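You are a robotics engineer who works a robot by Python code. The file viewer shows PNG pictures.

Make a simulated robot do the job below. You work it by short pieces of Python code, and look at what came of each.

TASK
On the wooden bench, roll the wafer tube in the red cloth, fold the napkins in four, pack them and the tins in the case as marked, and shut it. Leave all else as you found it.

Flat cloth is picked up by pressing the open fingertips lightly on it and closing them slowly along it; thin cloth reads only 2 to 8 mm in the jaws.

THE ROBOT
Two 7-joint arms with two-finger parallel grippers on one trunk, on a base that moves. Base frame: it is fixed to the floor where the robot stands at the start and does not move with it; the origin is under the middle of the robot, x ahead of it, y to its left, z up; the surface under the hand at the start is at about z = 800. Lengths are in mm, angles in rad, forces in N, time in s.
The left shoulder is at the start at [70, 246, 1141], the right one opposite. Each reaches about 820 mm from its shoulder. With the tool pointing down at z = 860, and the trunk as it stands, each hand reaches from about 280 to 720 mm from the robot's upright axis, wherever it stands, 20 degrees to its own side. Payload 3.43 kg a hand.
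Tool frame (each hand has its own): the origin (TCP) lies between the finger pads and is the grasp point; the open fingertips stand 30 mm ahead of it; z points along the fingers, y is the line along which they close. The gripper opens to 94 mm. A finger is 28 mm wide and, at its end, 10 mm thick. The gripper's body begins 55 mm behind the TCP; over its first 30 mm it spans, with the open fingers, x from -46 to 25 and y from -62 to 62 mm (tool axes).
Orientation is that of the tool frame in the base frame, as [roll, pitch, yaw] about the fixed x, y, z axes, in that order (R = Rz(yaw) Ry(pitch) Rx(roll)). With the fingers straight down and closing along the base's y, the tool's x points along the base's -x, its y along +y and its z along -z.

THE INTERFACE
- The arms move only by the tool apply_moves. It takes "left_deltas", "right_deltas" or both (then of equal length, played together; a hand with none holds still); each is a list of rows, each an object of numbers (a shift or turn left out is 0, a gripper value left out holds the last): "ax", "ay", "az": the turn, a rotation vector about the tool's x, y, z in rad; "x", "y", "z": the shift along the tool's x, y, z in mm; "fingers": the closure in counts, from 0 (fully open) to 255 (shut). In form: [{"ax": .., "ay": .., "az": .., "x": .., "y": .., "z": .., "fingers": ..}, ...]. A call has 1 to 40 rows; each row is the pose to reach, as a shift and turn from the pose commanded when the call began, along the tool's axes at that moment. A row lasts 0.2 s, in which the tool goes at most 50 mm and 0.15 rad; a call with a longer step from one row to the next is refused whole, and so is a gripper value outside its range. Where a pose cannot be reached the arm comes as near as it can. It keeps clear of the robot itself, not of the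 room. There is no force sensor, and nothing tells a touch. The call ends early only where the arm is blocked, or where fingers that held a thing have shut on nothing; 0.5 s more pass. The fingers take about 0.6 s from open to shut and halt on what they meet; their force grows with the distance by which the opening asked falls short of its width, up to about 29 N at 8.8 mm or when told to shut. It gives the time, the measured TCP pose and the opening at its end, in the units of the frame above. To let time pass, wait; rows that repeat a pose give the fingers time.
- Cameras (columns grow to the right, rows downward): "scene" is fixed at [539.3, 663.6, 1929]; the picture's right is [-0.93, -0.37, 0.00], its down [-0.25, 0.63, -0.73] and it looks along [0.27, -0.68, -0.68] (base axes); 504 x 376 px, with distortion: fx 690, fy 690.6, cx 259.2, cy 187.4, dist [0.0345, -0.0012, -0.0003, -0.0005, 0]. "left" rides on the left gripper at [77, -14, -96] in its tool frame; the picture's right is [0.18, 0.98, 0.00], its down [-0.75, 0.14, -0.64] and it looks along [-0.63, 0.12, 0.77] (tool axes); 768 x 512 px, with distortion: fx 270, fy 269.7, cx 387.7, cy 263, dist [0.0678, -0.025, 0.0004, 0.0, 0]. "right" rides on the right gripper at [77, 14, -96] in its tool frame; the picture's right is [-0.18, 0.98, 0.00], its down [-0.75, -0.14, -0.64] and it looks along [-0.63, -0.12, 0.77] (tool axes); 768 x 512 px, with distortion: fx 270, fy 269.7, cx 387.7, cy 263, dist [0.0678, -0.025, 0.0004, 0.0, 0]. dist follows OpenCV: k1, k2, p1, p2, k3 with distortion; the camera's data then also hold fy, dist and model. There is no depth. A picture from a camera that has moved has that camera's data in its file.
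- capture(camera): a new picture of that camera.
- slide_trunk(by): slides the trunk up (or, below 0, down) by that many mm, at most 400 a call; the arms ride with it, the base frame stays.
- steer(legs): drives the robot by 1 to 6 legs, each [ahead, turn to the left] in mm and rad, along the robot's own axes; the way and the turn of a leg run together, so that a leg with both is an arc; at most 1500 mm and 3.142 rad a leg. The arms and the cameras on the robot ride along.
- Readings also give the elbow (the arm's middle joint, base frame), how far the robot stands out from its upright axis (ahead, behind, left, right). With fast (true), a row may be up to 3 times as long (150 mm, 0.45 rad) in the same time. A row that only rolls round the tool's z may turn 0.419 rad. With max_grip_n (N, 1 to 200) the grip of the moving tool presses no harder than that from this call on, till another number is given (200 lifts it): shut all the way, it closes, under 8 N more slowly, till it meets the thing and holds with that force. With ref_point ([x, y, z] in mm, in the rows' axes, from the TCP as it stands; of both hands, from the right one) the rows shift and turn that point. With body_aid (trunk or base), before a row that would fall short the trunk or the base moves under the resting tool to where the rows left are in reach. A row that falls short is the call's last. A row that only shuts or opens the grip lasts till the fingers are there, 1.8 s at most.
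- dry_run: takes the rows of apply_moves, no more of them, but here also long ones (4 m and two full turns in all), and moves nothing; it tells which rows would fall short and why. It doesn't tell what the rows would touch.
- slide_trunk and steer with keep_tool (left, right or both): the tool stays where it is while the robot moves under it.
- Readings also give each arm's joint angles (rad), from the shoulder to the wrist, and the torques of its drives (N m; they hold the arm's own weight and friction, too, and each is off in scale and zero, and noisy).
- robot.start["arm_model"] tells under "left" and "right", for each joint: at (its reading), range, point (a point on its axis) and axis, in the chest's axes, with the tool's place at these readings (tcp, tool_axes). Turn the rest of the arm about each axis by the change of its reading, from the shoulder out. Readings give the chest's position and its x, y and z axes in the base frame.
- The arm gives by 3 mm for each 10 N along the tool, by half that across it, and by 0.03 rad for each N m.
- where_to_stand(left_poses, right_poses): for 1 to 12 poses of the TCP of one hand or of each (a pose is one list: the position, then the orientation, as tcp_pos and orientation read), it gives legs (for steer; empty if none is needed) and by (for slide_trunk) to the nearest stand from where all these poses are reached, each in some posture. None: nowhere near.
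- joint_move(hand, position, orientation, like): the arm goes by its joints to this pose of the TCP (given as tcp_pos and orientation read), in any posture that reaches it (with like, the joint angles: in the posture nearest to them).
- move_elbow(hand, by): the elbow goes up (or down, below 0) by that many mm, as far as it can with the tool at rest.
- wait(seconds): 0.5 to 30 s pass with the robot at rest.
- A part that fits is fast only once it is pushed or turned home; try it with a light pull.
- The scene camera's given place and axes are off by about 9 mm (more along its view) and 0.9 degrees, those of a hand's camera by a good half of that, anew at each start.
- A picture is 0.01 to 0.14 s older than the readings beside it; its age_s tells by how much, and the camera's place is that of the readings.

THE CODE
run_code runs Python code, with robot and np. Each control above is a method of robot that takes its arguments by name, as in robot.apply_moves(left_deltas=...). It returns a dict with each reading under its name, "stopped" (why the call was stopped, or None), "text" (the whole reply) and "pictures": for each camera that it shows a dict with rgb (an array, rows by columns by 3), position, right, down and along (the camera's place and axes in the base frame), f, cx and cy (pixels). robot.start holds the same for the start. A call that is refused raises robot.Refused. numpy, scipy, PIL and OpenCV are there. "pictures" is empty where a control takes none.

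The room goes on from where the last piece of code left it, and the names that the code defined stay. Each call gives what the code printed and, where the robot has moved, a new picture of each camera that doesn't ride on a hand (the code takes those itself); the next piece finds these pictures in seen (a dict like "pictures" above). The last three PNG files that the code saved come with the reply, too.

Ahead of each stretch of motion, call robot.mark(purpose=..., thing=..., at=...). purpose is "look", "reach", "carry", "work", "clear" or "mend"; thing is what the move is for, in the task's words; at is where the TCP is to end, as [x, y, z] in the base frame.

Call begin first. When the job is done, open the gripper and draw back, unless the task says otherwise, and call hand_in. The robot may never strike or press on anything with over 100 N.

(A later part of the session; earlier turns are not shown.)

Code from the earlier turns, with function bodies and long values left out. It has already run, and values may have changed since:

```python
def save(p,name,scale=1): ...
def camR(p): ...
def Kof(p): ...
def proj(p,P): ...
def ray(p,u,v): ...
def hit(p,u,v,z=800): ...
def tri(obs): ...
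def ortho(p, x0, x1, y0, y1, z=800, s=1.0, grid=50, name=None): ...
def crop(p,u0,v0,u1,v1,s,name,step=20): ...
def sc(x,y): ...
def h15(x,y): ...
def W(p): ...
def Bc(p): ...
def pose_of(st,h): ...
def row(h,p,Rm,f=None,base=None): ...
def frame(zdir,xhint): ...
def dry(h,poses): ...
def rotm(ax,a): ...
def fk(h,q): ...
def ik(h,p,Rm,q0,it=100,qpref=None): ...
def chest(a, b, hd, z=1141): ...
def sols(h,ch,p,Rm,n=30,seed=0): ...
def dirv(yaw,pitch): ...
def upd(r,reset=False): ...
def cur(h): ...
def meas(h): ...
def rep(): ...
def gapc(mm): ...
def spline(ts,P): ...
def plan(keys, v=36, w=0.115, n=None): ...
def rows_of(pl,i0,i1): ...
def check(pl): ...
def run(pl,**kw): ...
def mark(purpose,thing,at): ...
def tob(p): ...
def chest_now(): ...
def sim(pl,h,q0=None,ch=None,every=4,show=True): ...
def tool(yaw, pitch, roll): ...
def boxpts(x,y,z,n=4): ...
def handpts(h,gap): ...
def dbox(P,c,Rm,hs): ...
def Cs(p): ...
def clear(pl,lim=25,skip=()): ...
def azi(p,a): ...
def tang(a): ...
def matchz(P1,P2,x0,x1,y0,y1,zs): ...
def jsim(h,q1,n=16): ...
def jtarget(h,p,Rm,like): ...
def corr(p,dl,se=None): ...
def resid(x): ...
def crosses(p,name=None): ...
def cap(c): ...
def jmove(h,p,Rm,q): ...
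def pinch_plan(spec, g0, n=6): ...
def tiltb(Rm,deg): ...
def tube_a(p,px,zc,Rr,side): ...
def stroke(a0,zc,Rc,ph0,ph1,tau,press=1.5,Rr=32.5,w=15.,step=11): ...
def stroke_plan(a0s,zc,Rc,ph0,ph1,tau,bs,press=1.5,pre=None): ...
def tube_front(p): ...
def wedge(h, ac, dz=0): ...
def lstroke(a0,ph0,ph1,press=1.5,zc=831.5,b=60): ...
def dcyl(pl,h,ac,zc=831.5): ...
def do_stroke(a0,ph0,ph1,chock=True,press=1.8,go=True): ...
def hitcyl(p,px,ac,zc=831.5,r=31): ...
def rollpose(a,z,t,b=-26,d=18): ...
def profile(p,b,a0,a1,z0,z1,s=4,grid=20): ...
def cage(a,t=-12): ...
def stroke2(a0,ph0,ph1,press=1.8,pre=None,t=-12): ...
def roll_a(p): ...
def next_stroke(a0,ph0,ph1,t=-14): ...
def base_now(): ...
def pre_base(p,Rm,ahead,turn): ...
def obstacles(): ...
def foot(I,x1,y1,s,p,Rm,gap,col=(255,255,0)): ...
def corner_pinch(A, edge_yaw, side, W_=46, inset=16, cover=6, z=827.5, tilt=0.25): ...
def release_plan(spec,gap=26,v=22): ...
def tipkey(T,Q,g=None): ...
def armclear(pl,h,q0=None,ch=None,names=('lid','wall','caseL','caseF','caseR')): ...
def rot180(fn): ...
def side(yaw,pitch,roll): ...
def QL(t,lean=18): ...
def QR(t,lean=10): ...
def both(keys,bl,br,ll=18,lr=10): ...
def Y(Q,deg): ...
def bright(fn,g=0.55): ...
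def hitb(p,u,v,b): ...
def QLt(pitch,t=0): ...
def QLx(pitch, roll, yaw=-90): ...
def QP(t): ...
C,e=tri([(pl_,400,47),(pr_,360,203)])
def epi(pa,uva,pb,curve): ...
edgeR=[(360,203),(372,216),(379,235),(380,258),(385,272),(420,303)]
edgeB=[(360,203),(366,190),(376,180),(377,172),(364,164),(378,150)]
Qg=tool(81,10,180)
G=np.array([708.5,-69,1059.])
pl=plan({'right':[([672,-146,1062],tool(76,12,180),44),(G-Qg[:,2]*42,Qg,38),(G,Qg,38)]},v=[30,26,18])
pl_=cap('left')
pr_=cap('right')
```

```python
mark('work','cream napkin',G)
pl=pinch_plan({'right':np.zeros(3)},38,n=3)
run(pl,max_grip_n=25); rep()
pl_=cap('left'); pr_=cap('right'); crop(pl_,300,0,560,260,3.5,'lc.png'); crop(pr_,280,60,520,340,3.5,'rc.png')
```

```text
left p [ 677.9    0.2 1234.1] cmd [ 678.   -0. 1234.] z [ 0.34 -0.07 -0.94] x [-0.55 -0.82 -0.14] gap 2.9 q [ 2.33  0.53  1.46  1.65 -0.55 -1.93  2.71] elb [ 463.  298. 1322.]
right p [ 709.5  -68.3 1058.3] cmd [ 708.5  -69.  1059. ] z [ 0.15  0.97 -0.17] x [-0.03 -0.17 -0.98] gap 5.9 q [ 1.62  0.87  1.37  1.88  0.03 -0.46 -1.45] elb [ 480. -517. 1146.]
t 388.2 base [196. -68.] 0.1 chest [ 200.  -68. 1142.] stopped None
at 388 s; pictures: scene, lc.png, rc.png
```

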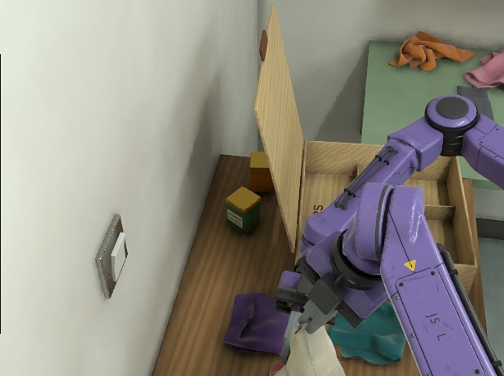

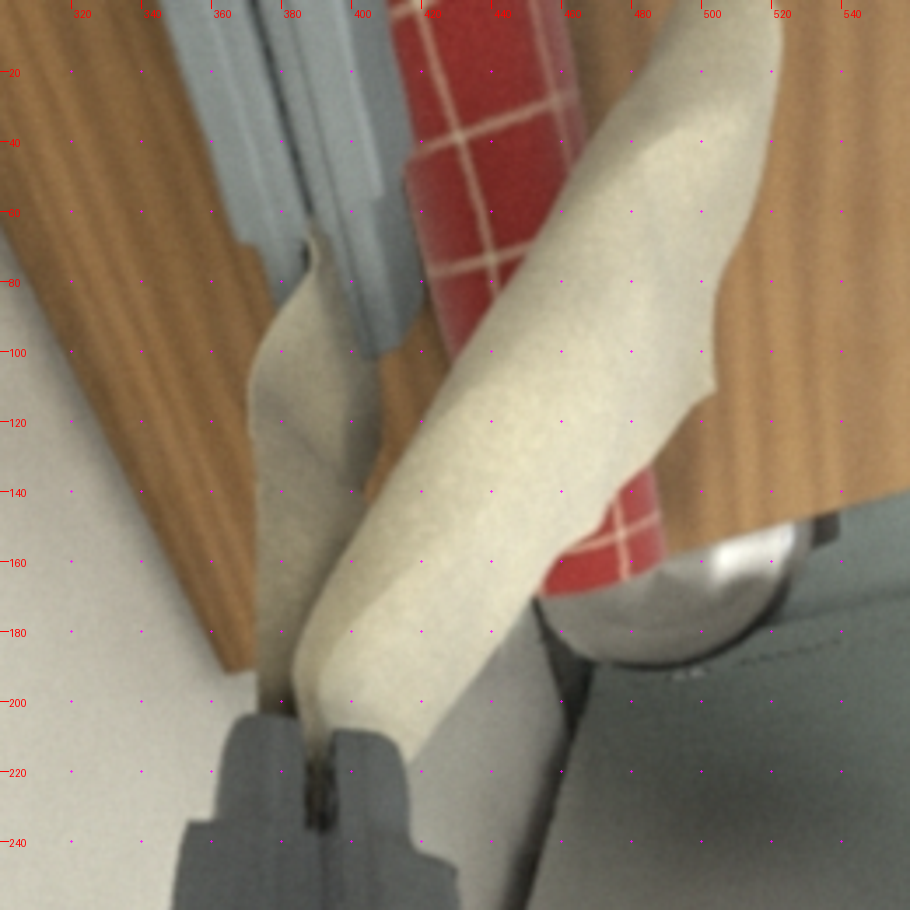

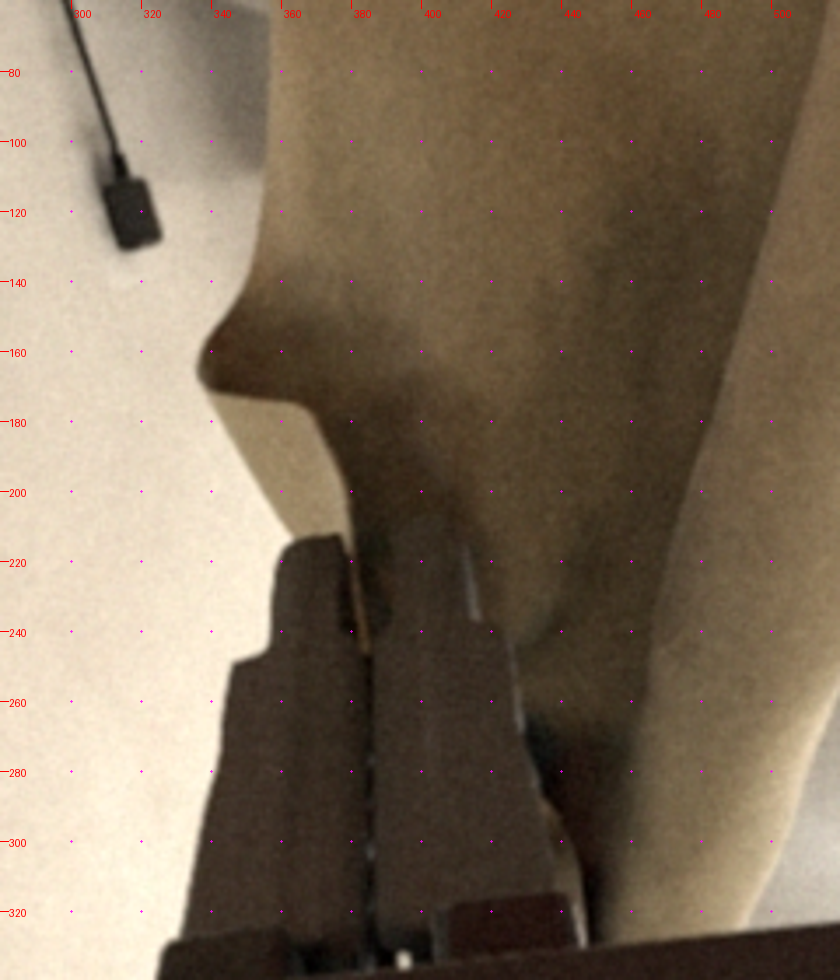

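```python
RX=lambda d: rotm([1,0,0],np.radians(d))
kl=[([590,20,1262],RX(-14)@tool(25,76,180),None),
    ([575,42,1268],RX(-14)@tool(8,72,180),34),
    ([572,120,1245],tool(-40,60,180),44),
    ([580,160,1120],tool(-72,38,180),44),
    ([588,135,1020],tool(-88,18,180),44)]
kr=[([620,-76,1135],tool(84,24,180),None),
    ([606,-80,1172],tool(85,33,180),None),
    ([592,-88,1225],QR(-6,40),None),
    ([586,-95,1250],QR(-8,25),None),
    ([585,-98,1255],QR(-10,18),None)]
pl=plan({'left':kl,'right':kr},v=32,w=0.125,n=[0,3,0,0,0])
c=clear(pl,40); sim(pl,'left'); sim(pl,'right'); check(pl)
print([round(float(np.linalg.norm((a[0]+30*a[1][:,2])-(b[0]+30*b[1][:,2])))) for a,b in zip(pl['left'],pl['right'])][:12],[round(a[2]) for a in pl['left']][:12])
```

```text
clear {'hands': (96, 7)}
0 [ 666.    2. 1238.] [ 2.33  0.55  1.49  1.67 -0.51 -1.95  2.64] [ 461.  305. 1320.] 0.0 0.0
4 [ 590.   20. 1262.] [ 2.37  0.67  1.6   1.81 -0.26 -2.1   2.42] [ 438.  336. 1318.] 0.0 0.0
8 [ 574.   51. 1268.] [ 2.28  0.83  1.77  1.96 -0.34 -2.12  2.07] [ 429.  374. 1287.] 0.0 0.0
12 [ 572.   92. 1258.] [ 2.11  1.01  1.95  2.07 -0.39 -2.13  1.6 ] [ 415.  408. 1243.] 0.0 0.0
16 [ 572.  128. 1235.] [ 1.85  1.23  2.16  2.18 -0.47 -1.97  0.98] [ 379.  443. 1190.] 0.0 0.0
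20 [ 578.  158. 1144.] [ 1.45  1.68  2.14  2.32 -0.47 -1.34 -0.12] [ 263.  469. 1159.] 0.0 0.0
24 [ 587.  140. 1035.] [ 1.29  1.66  1.74  2.23 -0.19 -1.07 -1.09] [ 274.  469. 1145.] 0.0 0.0
25 [ 588.  135. 1020.] [ 1.26  1.6   1.68  2.17 -0.07 -1.11 -1.26] [ 289.  469. 1139.] 0.0 0.0
0 [ 696.  -70. 1069.] [ 1.73  0.89  1.3   1.94 -0.01 -0.45 -1.37] [ 474. -521. 1167.] 0.0 0.0
4 [ 620.  -76. 1135.] [ 2.32  0.92  1.    2.17 -0.12 -0.49 -0.93] [ 425. -530. 1262.] 0.0 0.0
8 [ 603.  -81. 1181.] [ 2.6   0.82  0.94  2.11 -0.08 -0.74 -0.65] [ 397. -510. 1316.] 0.0 0.0
12 [ 596.  -85. 1209.] [ 2.71  0.74  0.94  2.04 -0.05 -0.94 -0.53] [ 382. -492. 1343.] 0.0 0.0
16 [ 591.  -89. 1230.] [ 2.79  0.66  0.95  1.95 -0.02 -1.13 -0.44] [ 370. -472. 1365.] 0.0 0.0
20 [ 587.  -94. 1248.] [ 2.87  0.55  0.95  1.86  0.02 -1.32 -0.33] [ 357. -445. 1387.] 0.0 0.0
24 [ 585.  -98. 1254.] [ 2.92  0.47  0.94  1.81  0.03 -1.43 -0.26] [ 348. -424. 1400.] 0.0 0.0
25 [ 585.  -98. 1255.] [ 2.93  0.45  0.94  1.8   0.03 -1.45 -0.25] [ 346. -419. 1403.] 0.0 0.0
26 rows: every row is in reach
[155, 149, 142, 136, 130, 127, 126, 127, 129, 133, 139, 146] [255, 255, 255, 255, 255, 224, 194, 163, 159, 156, 153, 149]
at 388 s; pictures: scene
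```

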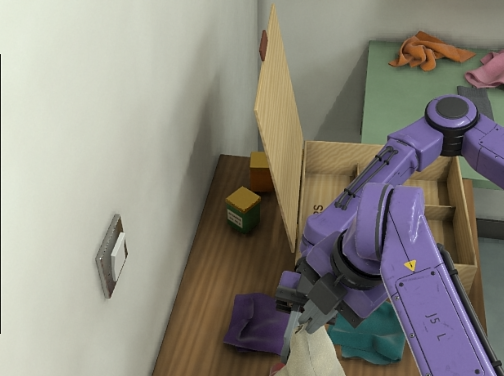

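```python
mark('carry','cream napkin',[585,-98,1255])
run(pl); rep()
pl_=cap('left'); pr_=cap('right'); save(pl_,'l.png',1.4); save(pr_,'r.png',1.4)
```

```text
left p [ 587.8  135.7 1019.9] cmd [ 588.  135. 1020.] z [ 0.03 -0.95 -0.31] x [-0.01  0.31 -0.95] gap 43.6 q [ 1.43  1.6   1.51  2.17 -0.07 -1.11 -1.25] elb [ 288.  468. 1137.]
right p [ 586.   -96.4 1254.6] cmd [ 585.  -98. 1255.] z [ 0.17  0.31 -0.94] x [ 0.05 -0.95 -0.3 ] gap 5.9 q [ 2.74  0.54  1.15  1.8  -0.14 -1.55 -0.05] elb [ 385. -440. 1378.]
t 394.0 base [196. -68.] 0.1 chest [ 200.  -68. 1142.] stopped None
at 394 s; pictures: scene, l.png, r.png
```

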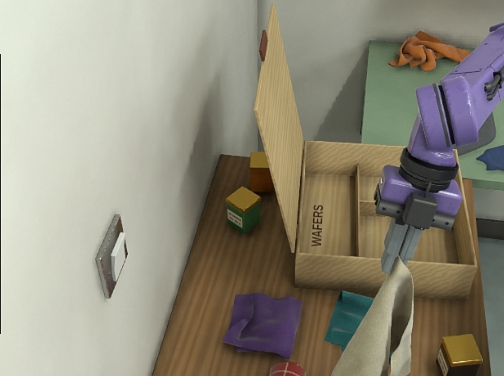

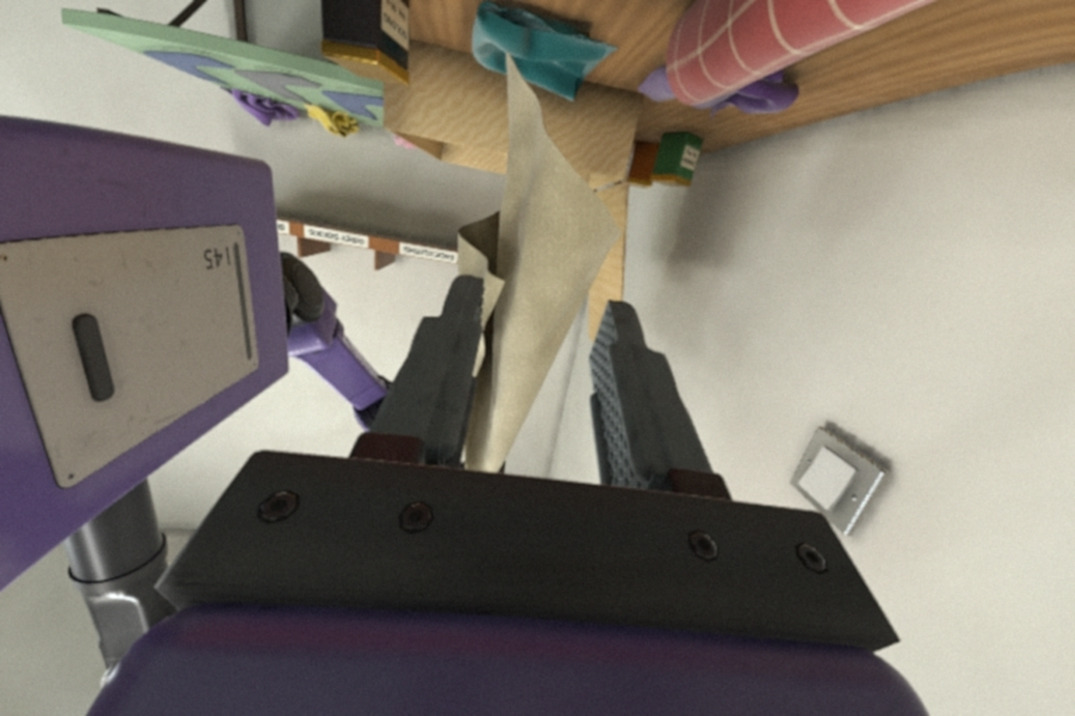

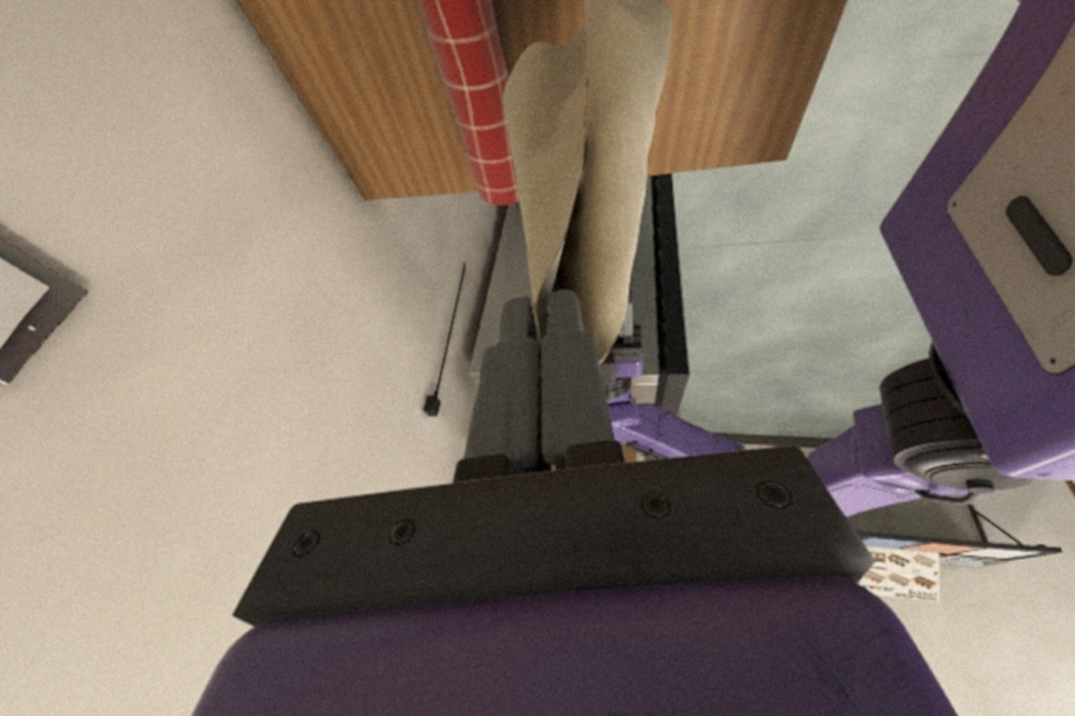

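```python
crop(pl_,300,20,480,350,3.5,'lc.png'); crop(pr_,330,0,510,290,4,'rc.png'); ps_=cap('scene'); crop(ps_,310,220,450,376,7,'sc.png')
```

```text
at 397 s; pictures: lc.png, rc.png, sc.png
```

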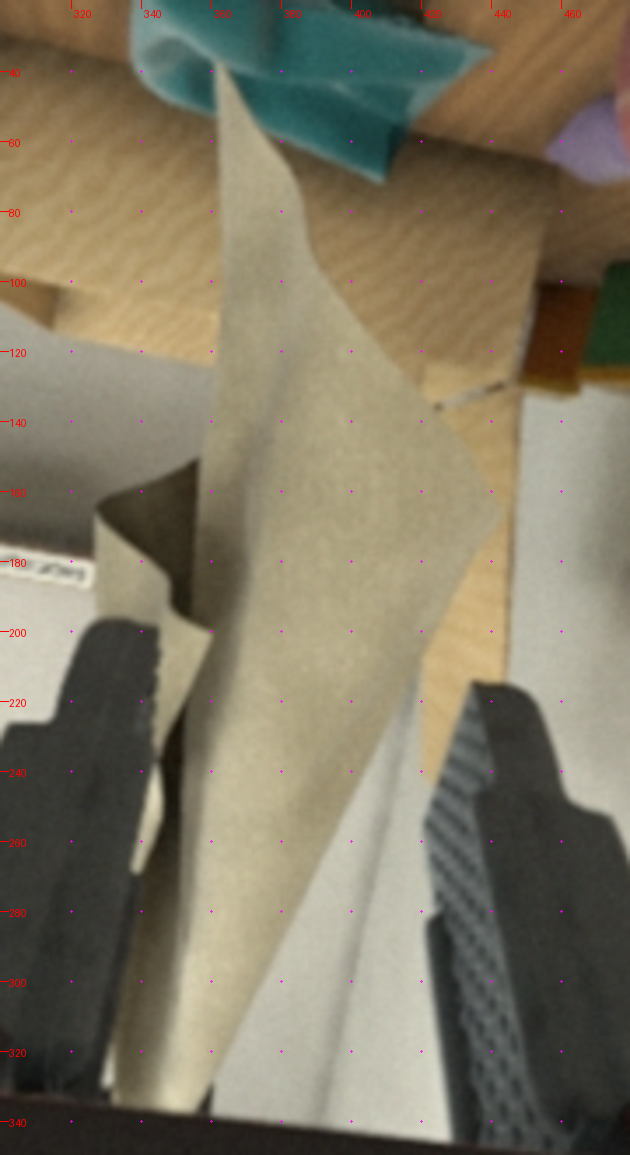

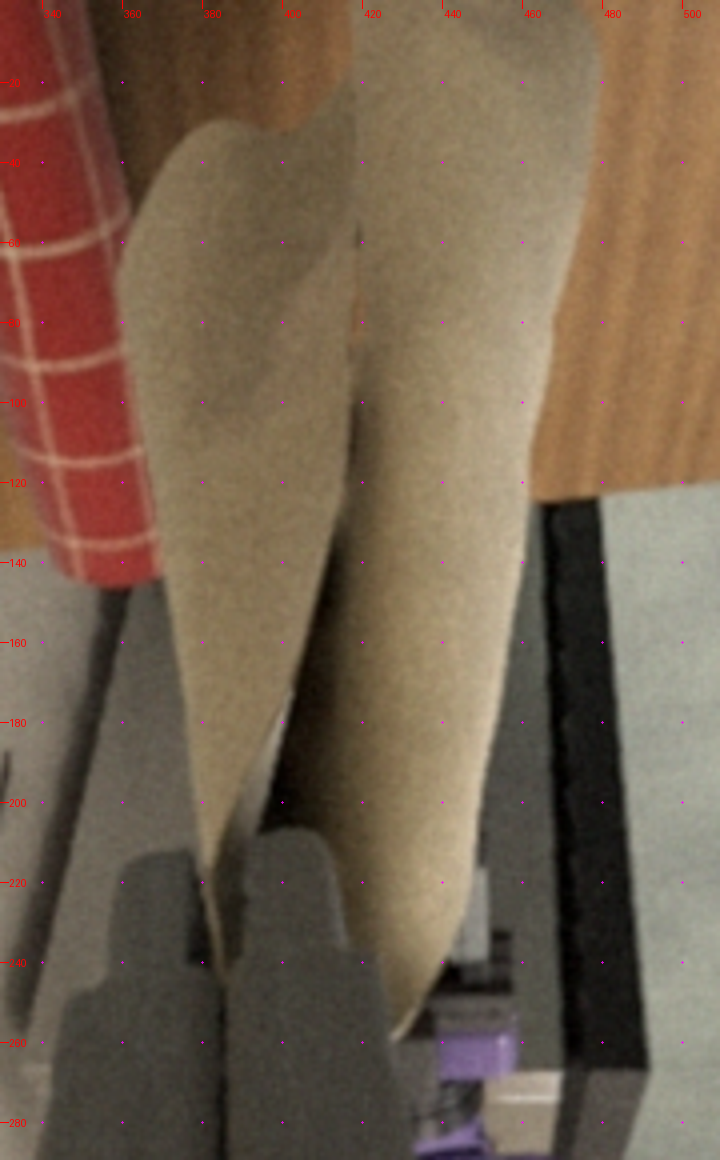

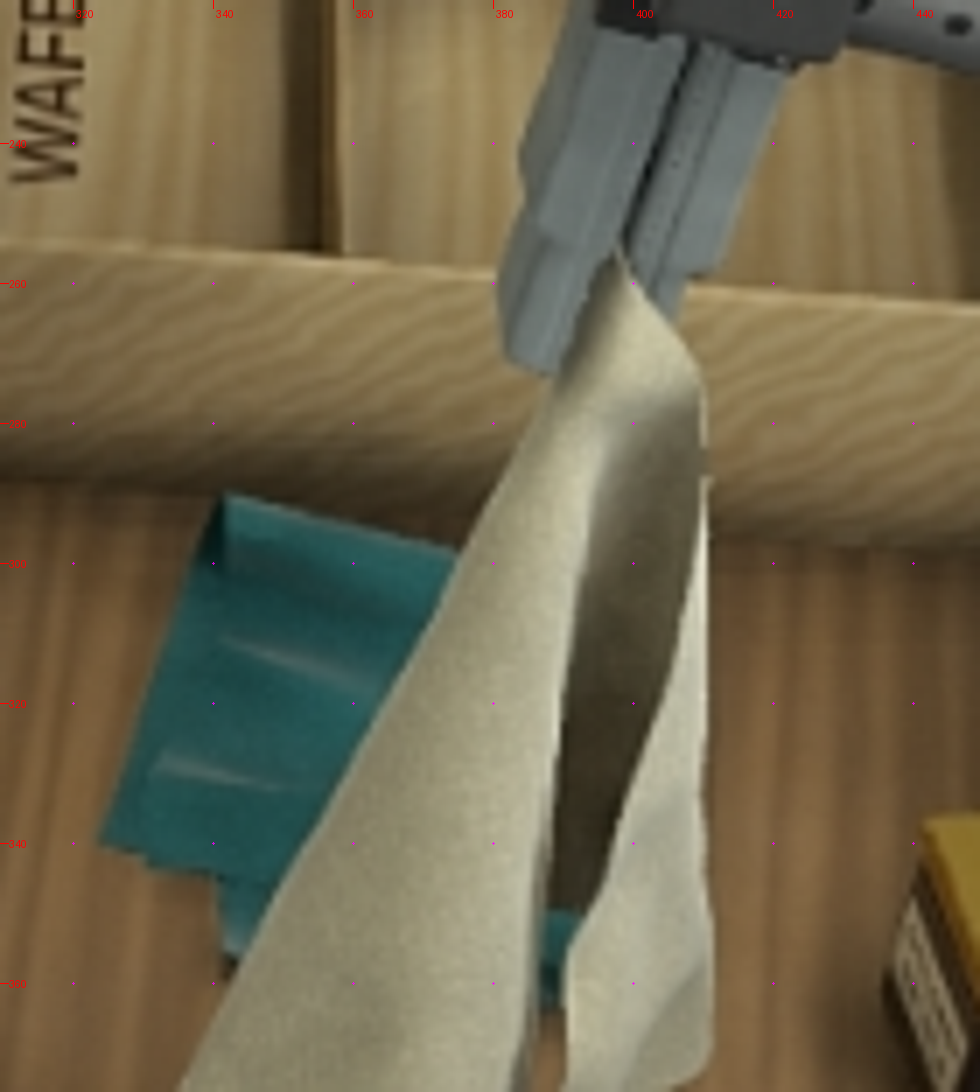

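```python
edgeS=[(410,275),(410,292),(405,320),(396,346),(391,355),(390,376),(388,400)]
for uv in [(360,200),(352,220),(345,235),(346,250),(338,268)]:
    print(uv,epi(pl_,uv,ps_,edgeS), epi(pl_,uv,pr_,[(418,0),(418,60),(417,110),(410,150),(400,190)]))
print('far',epi(pl_,(443,165),pr_,[(379,215),(372,150),(359,70),(368,45),(382,29),(402,32),(417,20)]))
print('fold',epi(pl_,(327,165),pr_,[(447,220),(460,140),(470,70),(479,15),(476,0)]))
print('bottom',hitb(pl_,362,37,-80).round())
# where the right tips truly appear in the scene
p,Q=meas('right'); print(proj(ps_,p+30*Q[:,2]+np.array([8,14,0])))
crop(pl_,315,140,385,280,8,'lc.png',10)
```

```text
(360, 200) (array([ 572.,  -20., 1021.]), 4.3, array([388., 400.])) (array([ 580., -125., 1038.]), 2.3, array([418.,   0.]))
(352, 220) (array([ 570.,  -13., 1040.]), 0.7, array([388., 398.])) (array([ 575., -134., 1069.]), 4.7, array([418.,   0.]))
(345, 235) (array([ 564.,  -74., 1074.]), 0.0, array([395., 348.])) (array([ 570., -141., 1095.]), 7.3, array([418.,   0.]))
(346, 250) (array([ 568.,  -59., 1088.]), 0.0, array([394., 350.])) (array([ 571., -148., 1121.]), 4.2, array([418.,   0.]))
(338, 268) (array([ 561.,  -75., 1120.]), 0.0, array([402., 329.])) (array([ 565., -159., 1157.]), 7.3, array([418.,   0.]))
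far (array([659., -53., 976.]), 0.2, array([360.,  76.]))
fold (array([534., -98., 999.]), 0.0, array([478.,  12.]))
bottom [559. -80. 879.]
[383.42 277.78]
at 397 s; pictures: lc.png
```

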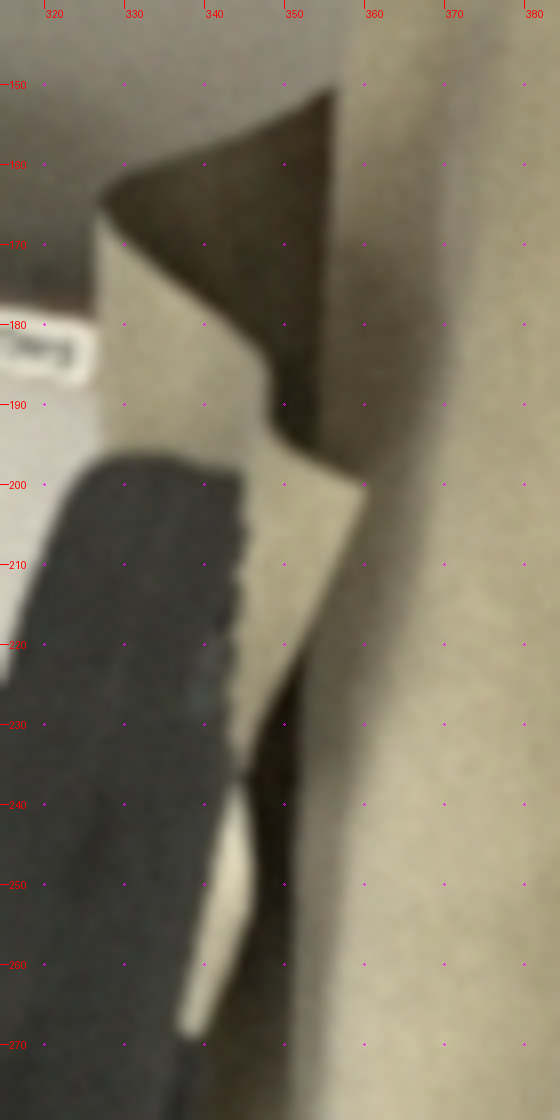

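```python
p,Q=cur('right'); T0=p+30*Q[:,2]
Qr2=Y(QR(-10,16),32)
pl=plan({'left':[([578,112,1030],tool(-86,14,180),40)],'right':[tipkey(T0+[0,-6,0],Qr2)]},v=20,w=0.09)
c=clear(pl,40); sim(pl,'right')
mark('reach','cream napkin',[578,112,1030])
if check(pl): run(pl)
rep()
pl1=cap('left'); pr1=cap('right'); ps1=cap('scene')
crop(pl1,300,0,500,350,3.2,'lc.png'); crop(pr1,330,0,510,290,3.5,'rc.png'); crop(ps1,310,220,450,376,6,'sc.png')
```

```text
clear {'hands': (253, 6)}
0 [ 585.  -99. 1255.] [ 2.71  0.55  1.18  1.79 -0.12 -1.58 -0.12] [ 390. -443. 1373.] 0.0 0.0
4 [ 589. -103. 1255.] [ 2.6   0.57  1.25  1.73 -0.07 -1.7  -0.39] [ 413. -446. 1358.] 0.0 0.0
6 [ 590. -104. 1255.] [ 2.55  0.56  1.29  1.69 -0.04 -1.77 -0.51] [ 423. -445. 1352.] 0.0 0.0
7 rows: every row is in reach
left p [ 577.6  112.6 1030.3] cmd [ 578.  112. 1030.] z [ 0.07 -0.97 -0.24] x [-0.01  0.24 -0.97] gap 40.6 q [ 1.44  1.62  1.49  2.25 -0.04 -0.98 -1.33] elb [ 283.  469. 1137.]
right p [ 591.  -102.7 1255.2] cmd [ 590.1 -104.4 1255.3] z [-0.    0.32 -0.95] x [ 0.55 -0.79 -0.27] gap 5.9 q [ 2.56  0.55  1.28  1.68 -0.03 -1.76 -0.52] elb [ 423. -441. 1355.]
t 399.0 base [196. -68.] 0.1 chest [ 200.  -68. 1142.] stopped None
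at 399 s; pictures: scene, lc.png, rc.png, sc.png
```

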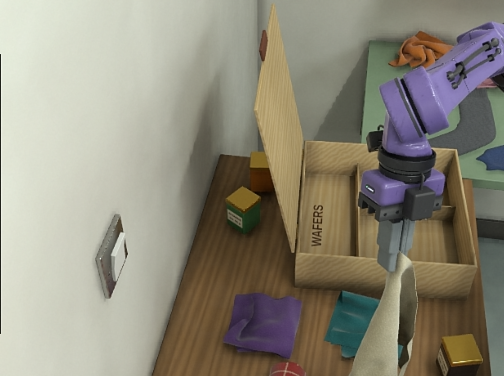

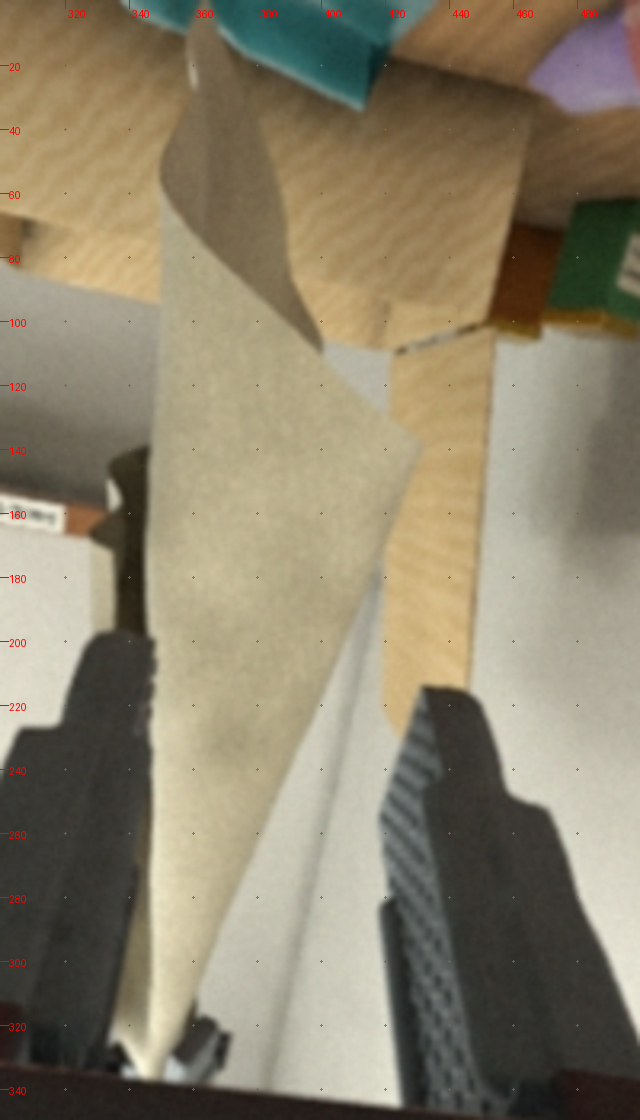

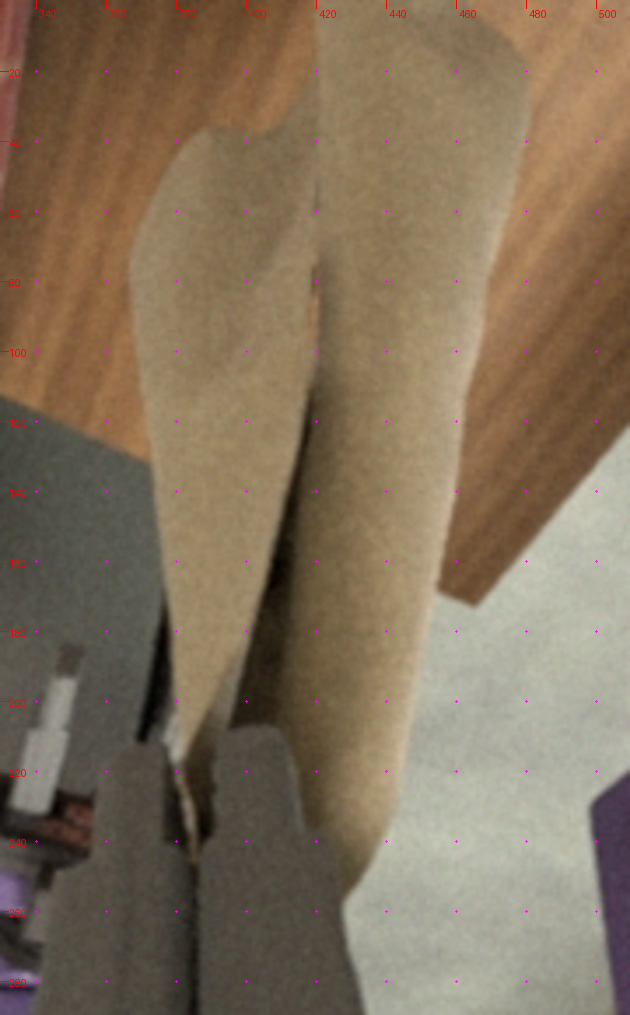

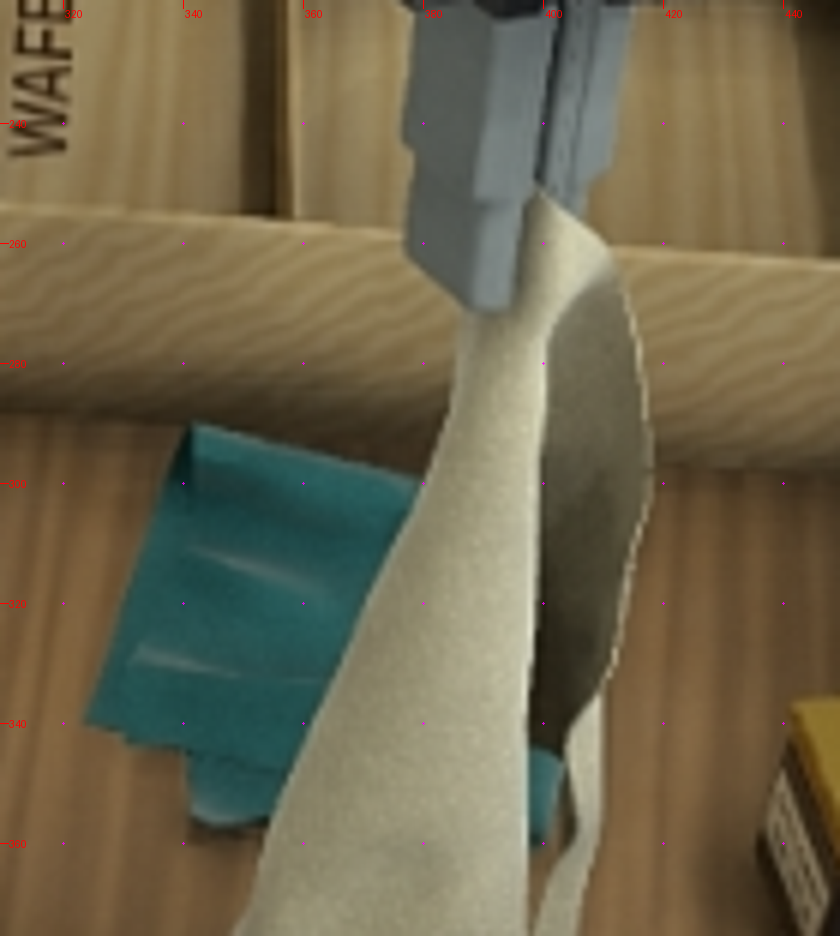

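```python
crop(pl1,315,125,385,215,10,'lc.png',10)
def moved(p,Rm,t0,t1):
    q=dict(p); q['position']=Rm@(p['position']-t0)+t1
    for k in ('right','down','along'): q[k]=Rm@np.array(p[k])
    return q
Rz=rotm([0,0,1],np.radians(32)); t1=T0+[0,-6,0]
pl0=moved(pl_,Rz,T0,t1); ps0=moved(ps_,Rz,T0,t1)
print('far corner',tri([(pl0,443,165),(pl1,432,137)]), tri([(pl0,443,165),(pl1,432,137),(pr1,367,77)]))
for uv in [(336,171),(335,168),(328,168),(337,158),(334,146)]:
    print(uv,tri([(pl0,360,200),(pl1,*uv)]))
print('fold',[epi(pl0,uv,pl1,[(349,55),(348,120),(345,180),(347,260)]) for uv in [(358,140),(355,190),(352,240)]])
```

```text
far corner (array([622.72, -22.28, 975.89]), [0.2, 0.2]) (array([628.18, -34.33, 975.  ]), [5.4, 2.3, 4.1])
(336, 171) (array([ 546.11,  -50.99, 1020.63]), [1.1, 1.1])
(335, 168) (array([ 544.94,  -49.18, 1019.06]), [2.3, 2.3])
(328, 168) (array([ 539.29,  -40.49, 1018.11]), [1.5, 1.5])
(337, 158) (array([ 545.33,  -49.17, 1014.56]), [6.7, 6.7])
(334, 146) (array([ 541.2 ,  -41.31, 1008.71]), [11.1, 11.1])
fold [(array([552., -78., 968.]), 0.3, array([348., 111.])), (array([ 554.,  -76., 1016.]), 0.0, array([346., 166.])), (array([ 560.,  -79., 1074.]), 0.7, array([346., 219.]))]
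at 399 s; pictures: lc.png
```

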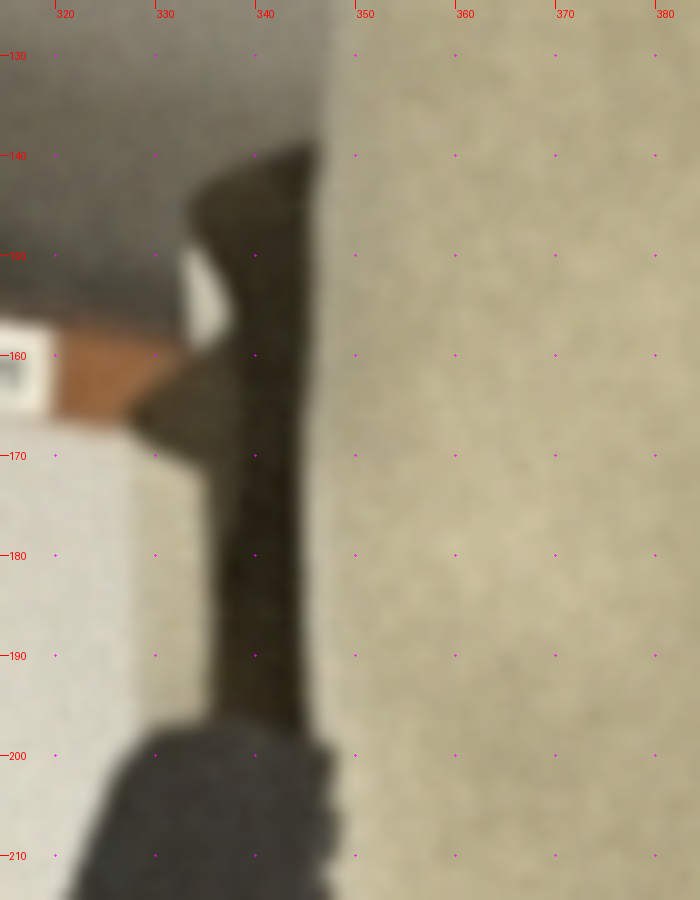

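```python
for a_,b_ in [((360,200),(335,171)),((348,193),(327,167)),((347,183),(337,157)),((327,164),(333,145))]:
    print(a_,b_,tri([(pl0,*a_),(pl1,*b_)]))
for uv in [(356,210),(352,220)]:
    print(uv,epi(pl0,uv,pl1,[(335,171),(336,185),(335,200),(335,215)]))
# scene pair
e1=[(397,264),(411,266),(417,285),(418,300),(412,330),(404,344),(406,358),(401,368),(398,376)]
for uv in [(405,320),(396,346),(391,355),(390,374)]:
    print('scene',uv,epi(ps0,uv,ps1,e1))
C=np.array([545,-50,1020.6]); print(proj(ps1,C+[8,14,0]),proj(pr1,C))
```

```text
(360, 200) (335, 171) (array([ 545.26,  -49.68, 1020.47]), [1.0, 1.0])
(348, 193) (327, 167) (array([ 537.11,  -60.33, 1018.03]), [0.7, 0.7])
(347, 183) (337, 157) (array([ 544.95,  -78.08, 1010.1 ]), [0.1, 0.1])
(327, 164) (333, 145) (array([ 538.14, -113.8 ,  999.59]), [2.7, 2.7])
(356, 210) (array([ 547.,  -57., 1034.]), 0.1, array([336., 185.]))
(352, 220) (array([ 547.,  -63., 1046.]), 0.0, array([335., 196.]))
scene (405, 320) (array([ 548.,  -77., 1172.]), 0.1, array([417., 306.]))
scene (396, 346) (array([ 549.,  -70., 1118.]), 0.0, array([410., 333.]))
scene (391, 355) (array([ 553.,  -70., 1092.]), 0.2, array([404., 344.]))
scene (390, 374) (array([ 548.,  -68., 1052.]), 0.1, array([404., 361.]))
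[397.81 391.8 ] [432.4  121.08]
at 399 s; pictures: none, as the robot has not moved
```

```python
Qg=tool(-90,20,180); C=np.array([540,-50,1020.5])
Tg=C+27*Qg[:,2]-13*Qg[:,0]; G=Tg-30*Qg[:,2]; print(Tg,G)
pl=plan({'left':[([550,40,1055],tool(-88,18,180),32),(G-Qg[:,2]*40,Qg,28)]},v=[32,22])
mark('reach','cream napkin',G)
c=clear({'right':[(cur('right')[0],cur('right')[1],255)]*len(pl['left']),**pl},40); sim(pl,'left')
if check(pl): run(pl)
rep()
pl2=cap('left'); crop(pl2,300,100,480,320,5,'lc.png',10)
print(proj(pl2,[[545,-50,1020.5],[537,-60,1018],[545,-78,1010],[554,-76,1016]]).round())
```

```text
[ 540.    -79.82 1023.48] [ 540.    -51.63 1033.74]
clear {'hands': (159, 5)}
0 [ 570.   94. 1038.] [ 1.45  1.6   1.51  2.3  -0.11 -0.93 -1.26] [ 289.  469. 1137.] 0.0 0.0
4 [ 542.   -3. 1050.] [ 1.5   1.37  1.53  2.44 -0.5  -0.64 -0.93] [ 355.  456. 1134.] 0.0 0.0
5 [ 540.  -14. 1047.] [ 1.51  1.32  1.52  2.44 -0.55 -0.61 -0.89] [ 368.  452. 1134.] 0.0 0.0
6 rows: every row is in reach
left p [ 539.6  -13.5 1047.5] cmd [ 540.   -14.  1047.4] z [-0.   -0.94 -0.34] x [-0.    0.34 -0.94] gap 27.6 q [ 1.55  1.32  1.48  2.44 -0.53 -0.61 -0.91] elb [ 368.  452. 1137.]
right p [ 591.1 -102.7 1255.2] cmd [ 590.1 -104.4 1255.3] z [-0.01  0.32 -0.95] x [ 0.55 -0.79 -0.27] gap 5.9 q [ 2.56  0.55  1.27  1.69 -0.03 -1.76 -0.52] elb [ 423. -441. 1355.]
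t 401.2 base [196. -68.] 0.1 chest [ 200.  -68. 1142.] stopped None
[[399. 194.]
 [385. 186.]
 [398. 173.]
 [411. 185.]]
at 401 s; pictures: scene, lc.png
```

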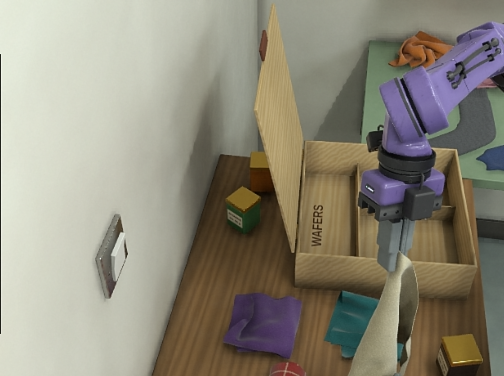

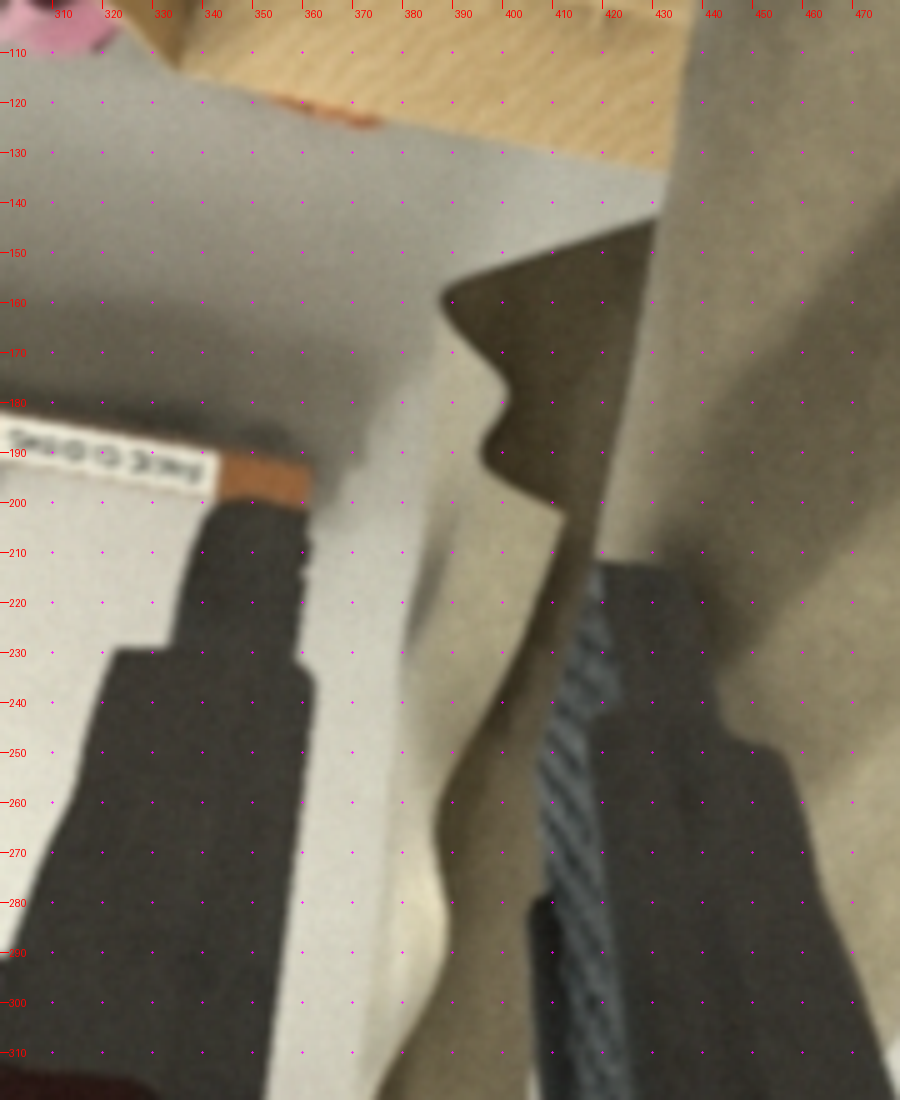

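```python
for a_,b_,c_ in [((360,200),(335,171),(412,202)),((348,193),(327,167),(395,191)),((347,183),(337,157),(401,178)),((327,164),(333,145),(387,158))]:
    print(tri([(pl1,*b_),(pl2,*c_)]),tri([(pl0,*a_),(pl1,*b_),(pl2,*c_)]))
print('fold',[epi(pl1,uv,pl2,[(437,100),(431,143),(419,210),(407,250)]) for uv in [(346,140),(345,170),(346,198)]])
p,Q=meas('left'); g=27.6
for sx in (14,-14):
  for sy in (-1,1): print(sx,sy,proj(pl2,p+Q@np.array([sx,sy*g/2,30])).round(),(p+Q@np.array([sx,sy*g/2,30])).round())
```

```text
(array([ 547.16,  -20.69, 1017.73]), [2.7, 2.7]) (array([ 548.41,  -51.77, 1021.78]), [1.5, 3.7, 4.8])
(array([ 539.77,  -30.95, 1016.13]), [1.7, 1.7]) (array([ 539.82,  -62.95, 1019.04]), [1.5, 2.9, 3.9])
(array([ 545.97,  -72.64, 1011.1 ]), [1.8, 1.8]) (array([ 546.18,  -79.87, 1011.2 ]), [0.8, 1.6, 2.3])
(array([ 538.31, -111.06, 1002.08]), [0.0, 0.0]) (array([ 538.43, -115.01, 1000.45]), [3.4, 1.9, 1.6])
fold [(array([553., -34., 991.]), 0.1, array([432., 134.])), (array([ 555.,  -37., 1015.]), 0.1, array([423., 189.])), (array([ 558.,  -60., 1046.]), 0.2, array([411., 238.]))]
14 -1 [363. 198.] [ 526.  -37. 1024.]
14 1 [416. 207.] [ 553.  -37. 1024.]
-14 -1 [357. 243.] [ 526.  -46. 1050.]
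-14 1 [404. 250.] [ 553.  -47. 1050.]
at 401 s; pictures: none, as the robot has not moved
```

```python
G=G+[2.0,-1,0.5]
pl=plan({'left':[(G-Qg[:,2]*30,Qg,28),(G,Qg,28)]},v=14)
mark('reach','cream napkin',G)
run(pl); rep()
pl3=cap('left'); crop(pl3,300,100,480,320,5,'lc.png',10); ps3=cap('scene'); crop(ps3,340,250,450,376,6,'sc.png')
```

```text
left p [ 542.1  -52.1 1034.8] cmd [ 542.   -52.6 1034.2] z [-0.   -0.94 -0.34] x [-0.    0.34 -0.94] gap 27.6 q [ 1.52  1.17  1.47  2.41 -0.73 -0.48 -0.79] elb [ 409.  433. 1131.]
right p [ 591.3 -102.9 1255.1] cmd [ 590.1 -104.4 1255.3] z [-0.01  0.32 -0.95] x [ 0.55 -0.79 -0.27] gap 5.9 q [ 2.54  0.56  1.3   1.69 -0.04 -1.77 -0.5 ] elb [ 425. -443. 1352.]
t 402.6 base [196. -68.] 0.1 chest [ 200.  -68. 1142.] stopped None
at 403 s; pictures: scene, lc.png, sc.png
```

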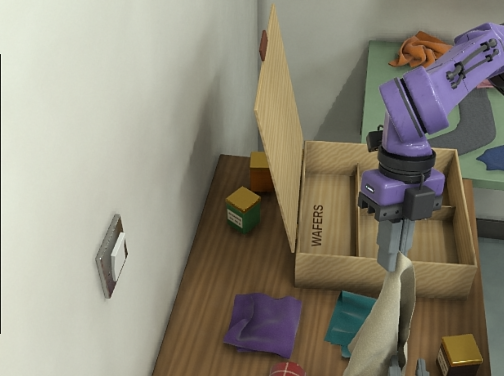

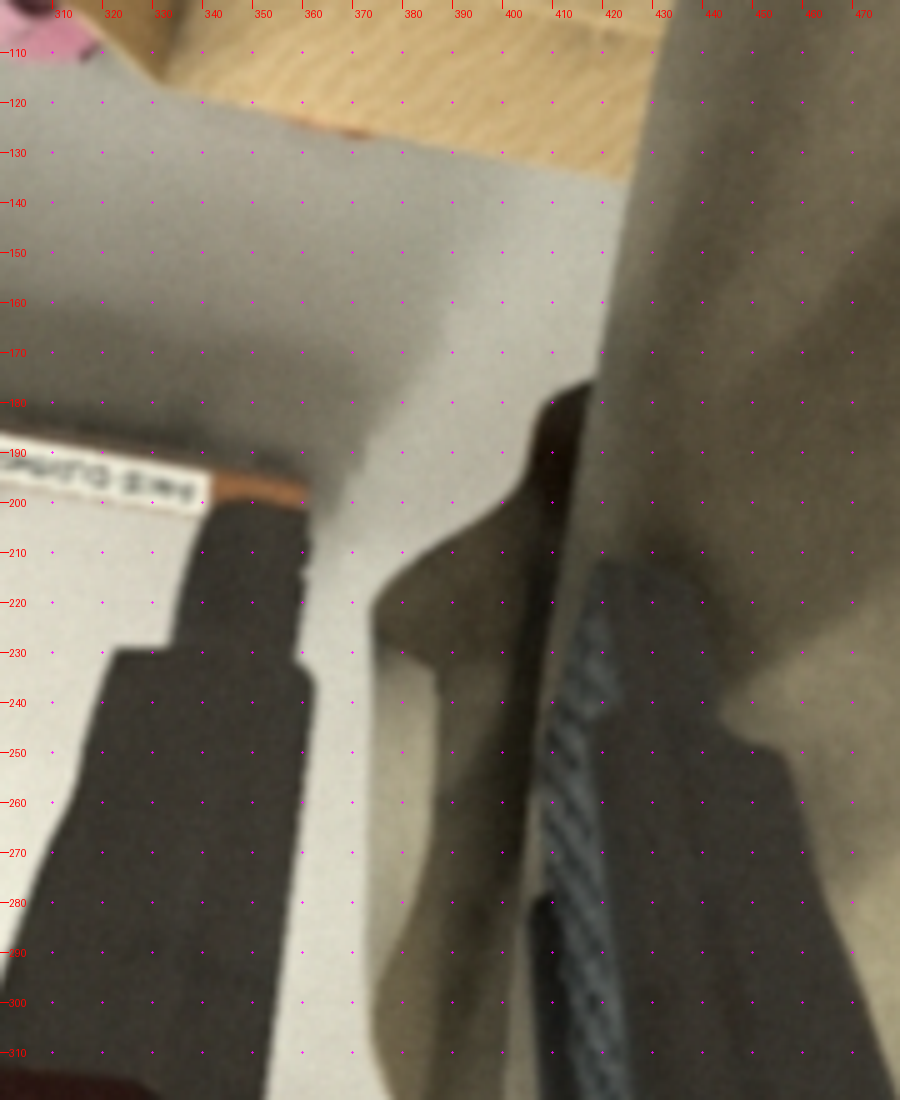

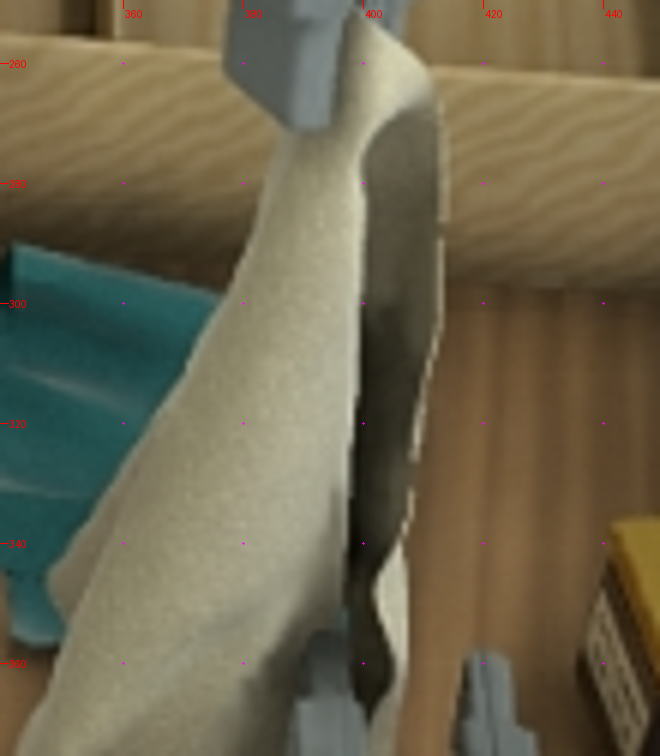

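```python
p,Q=meas('left')
for z in (1018,1021,1024):
    X=hit(pl3,386-3,233-4,z); print(X.round(1),(Q.T@(X-p)).round(1))
X=hit(pl3,374-3,222-4,1018.5); print(X.round(1),(Q.T@(X-p)).round(1))
crop(ps3,370,330,440,376,12,'sc.png',10)
```

```text
[ 538.   -41.4 1018. ] [19.4 -4.1 -4.3]
[ 539.1  -55.  1021. ] [12.  -3.   7.4]
[ 540.2  -68.6 1024. ] [ 4.6 -1.8 19.2]
[ 533.3  -63.  1018.5] [11.6 -8.7 15.8]
at 403 s; pictures: sc.png
```

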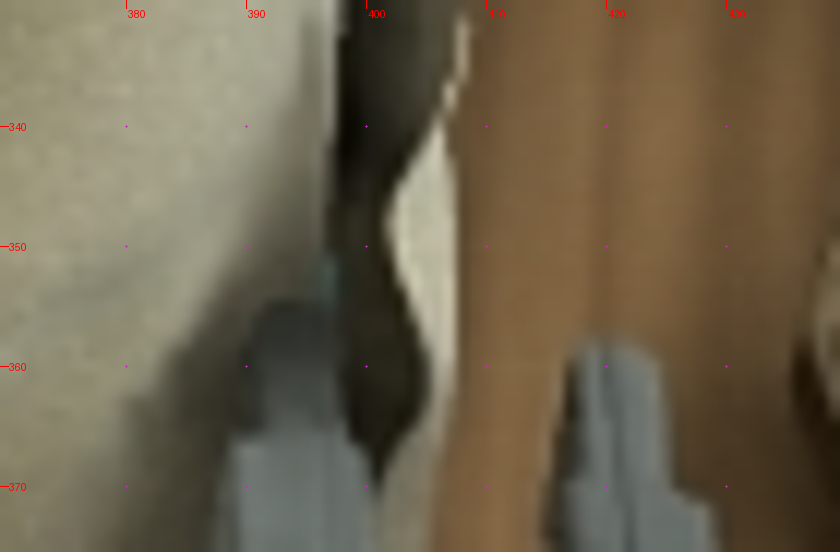

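```python
mark('work','cream napkin',G+[-2,0,0])
pl=pinch_plan({'left':np.array([-2.0,0,0])},28,n=2)
run(pl,max_grip_n=25); rep()
pl3=cap('left'); crop(pl3,300,100,480,320,5,'lc.png',10); ps3=cap('scene'); crop(ps3,340,250,450,376,6,'sc.png')
```

```text
left p [ 540.4  -52.1 1034.4] cmd [ 540.   -52.6 1034.2] z [-0.   -0.94 -0.34] x [-0.    0.34 -0.94] gap 5.9 q [ 1.52  1.17  1.47  2.42 -0.74 -0.47 -0.79] elb [ 409.  433. 1131.]
right p [ 591.1 -102.7 1255.2] cmd [ 590.1 -104.4 1255.3] z [-0.01  0.32 -0.95] x [ 0.55 -0.79 -0.27] gap 5.9 q [ 2.54  0.56  1.3   1.69 -0.04 -1.77 -0.5 ] elb [ 425. -443. 1352.]
t 404.7 base [196. -68.] 0.1 chest [ 200.  -68. 1142.] stopped None
at 405 s; pictures: scene, lc.png, sc.png
```

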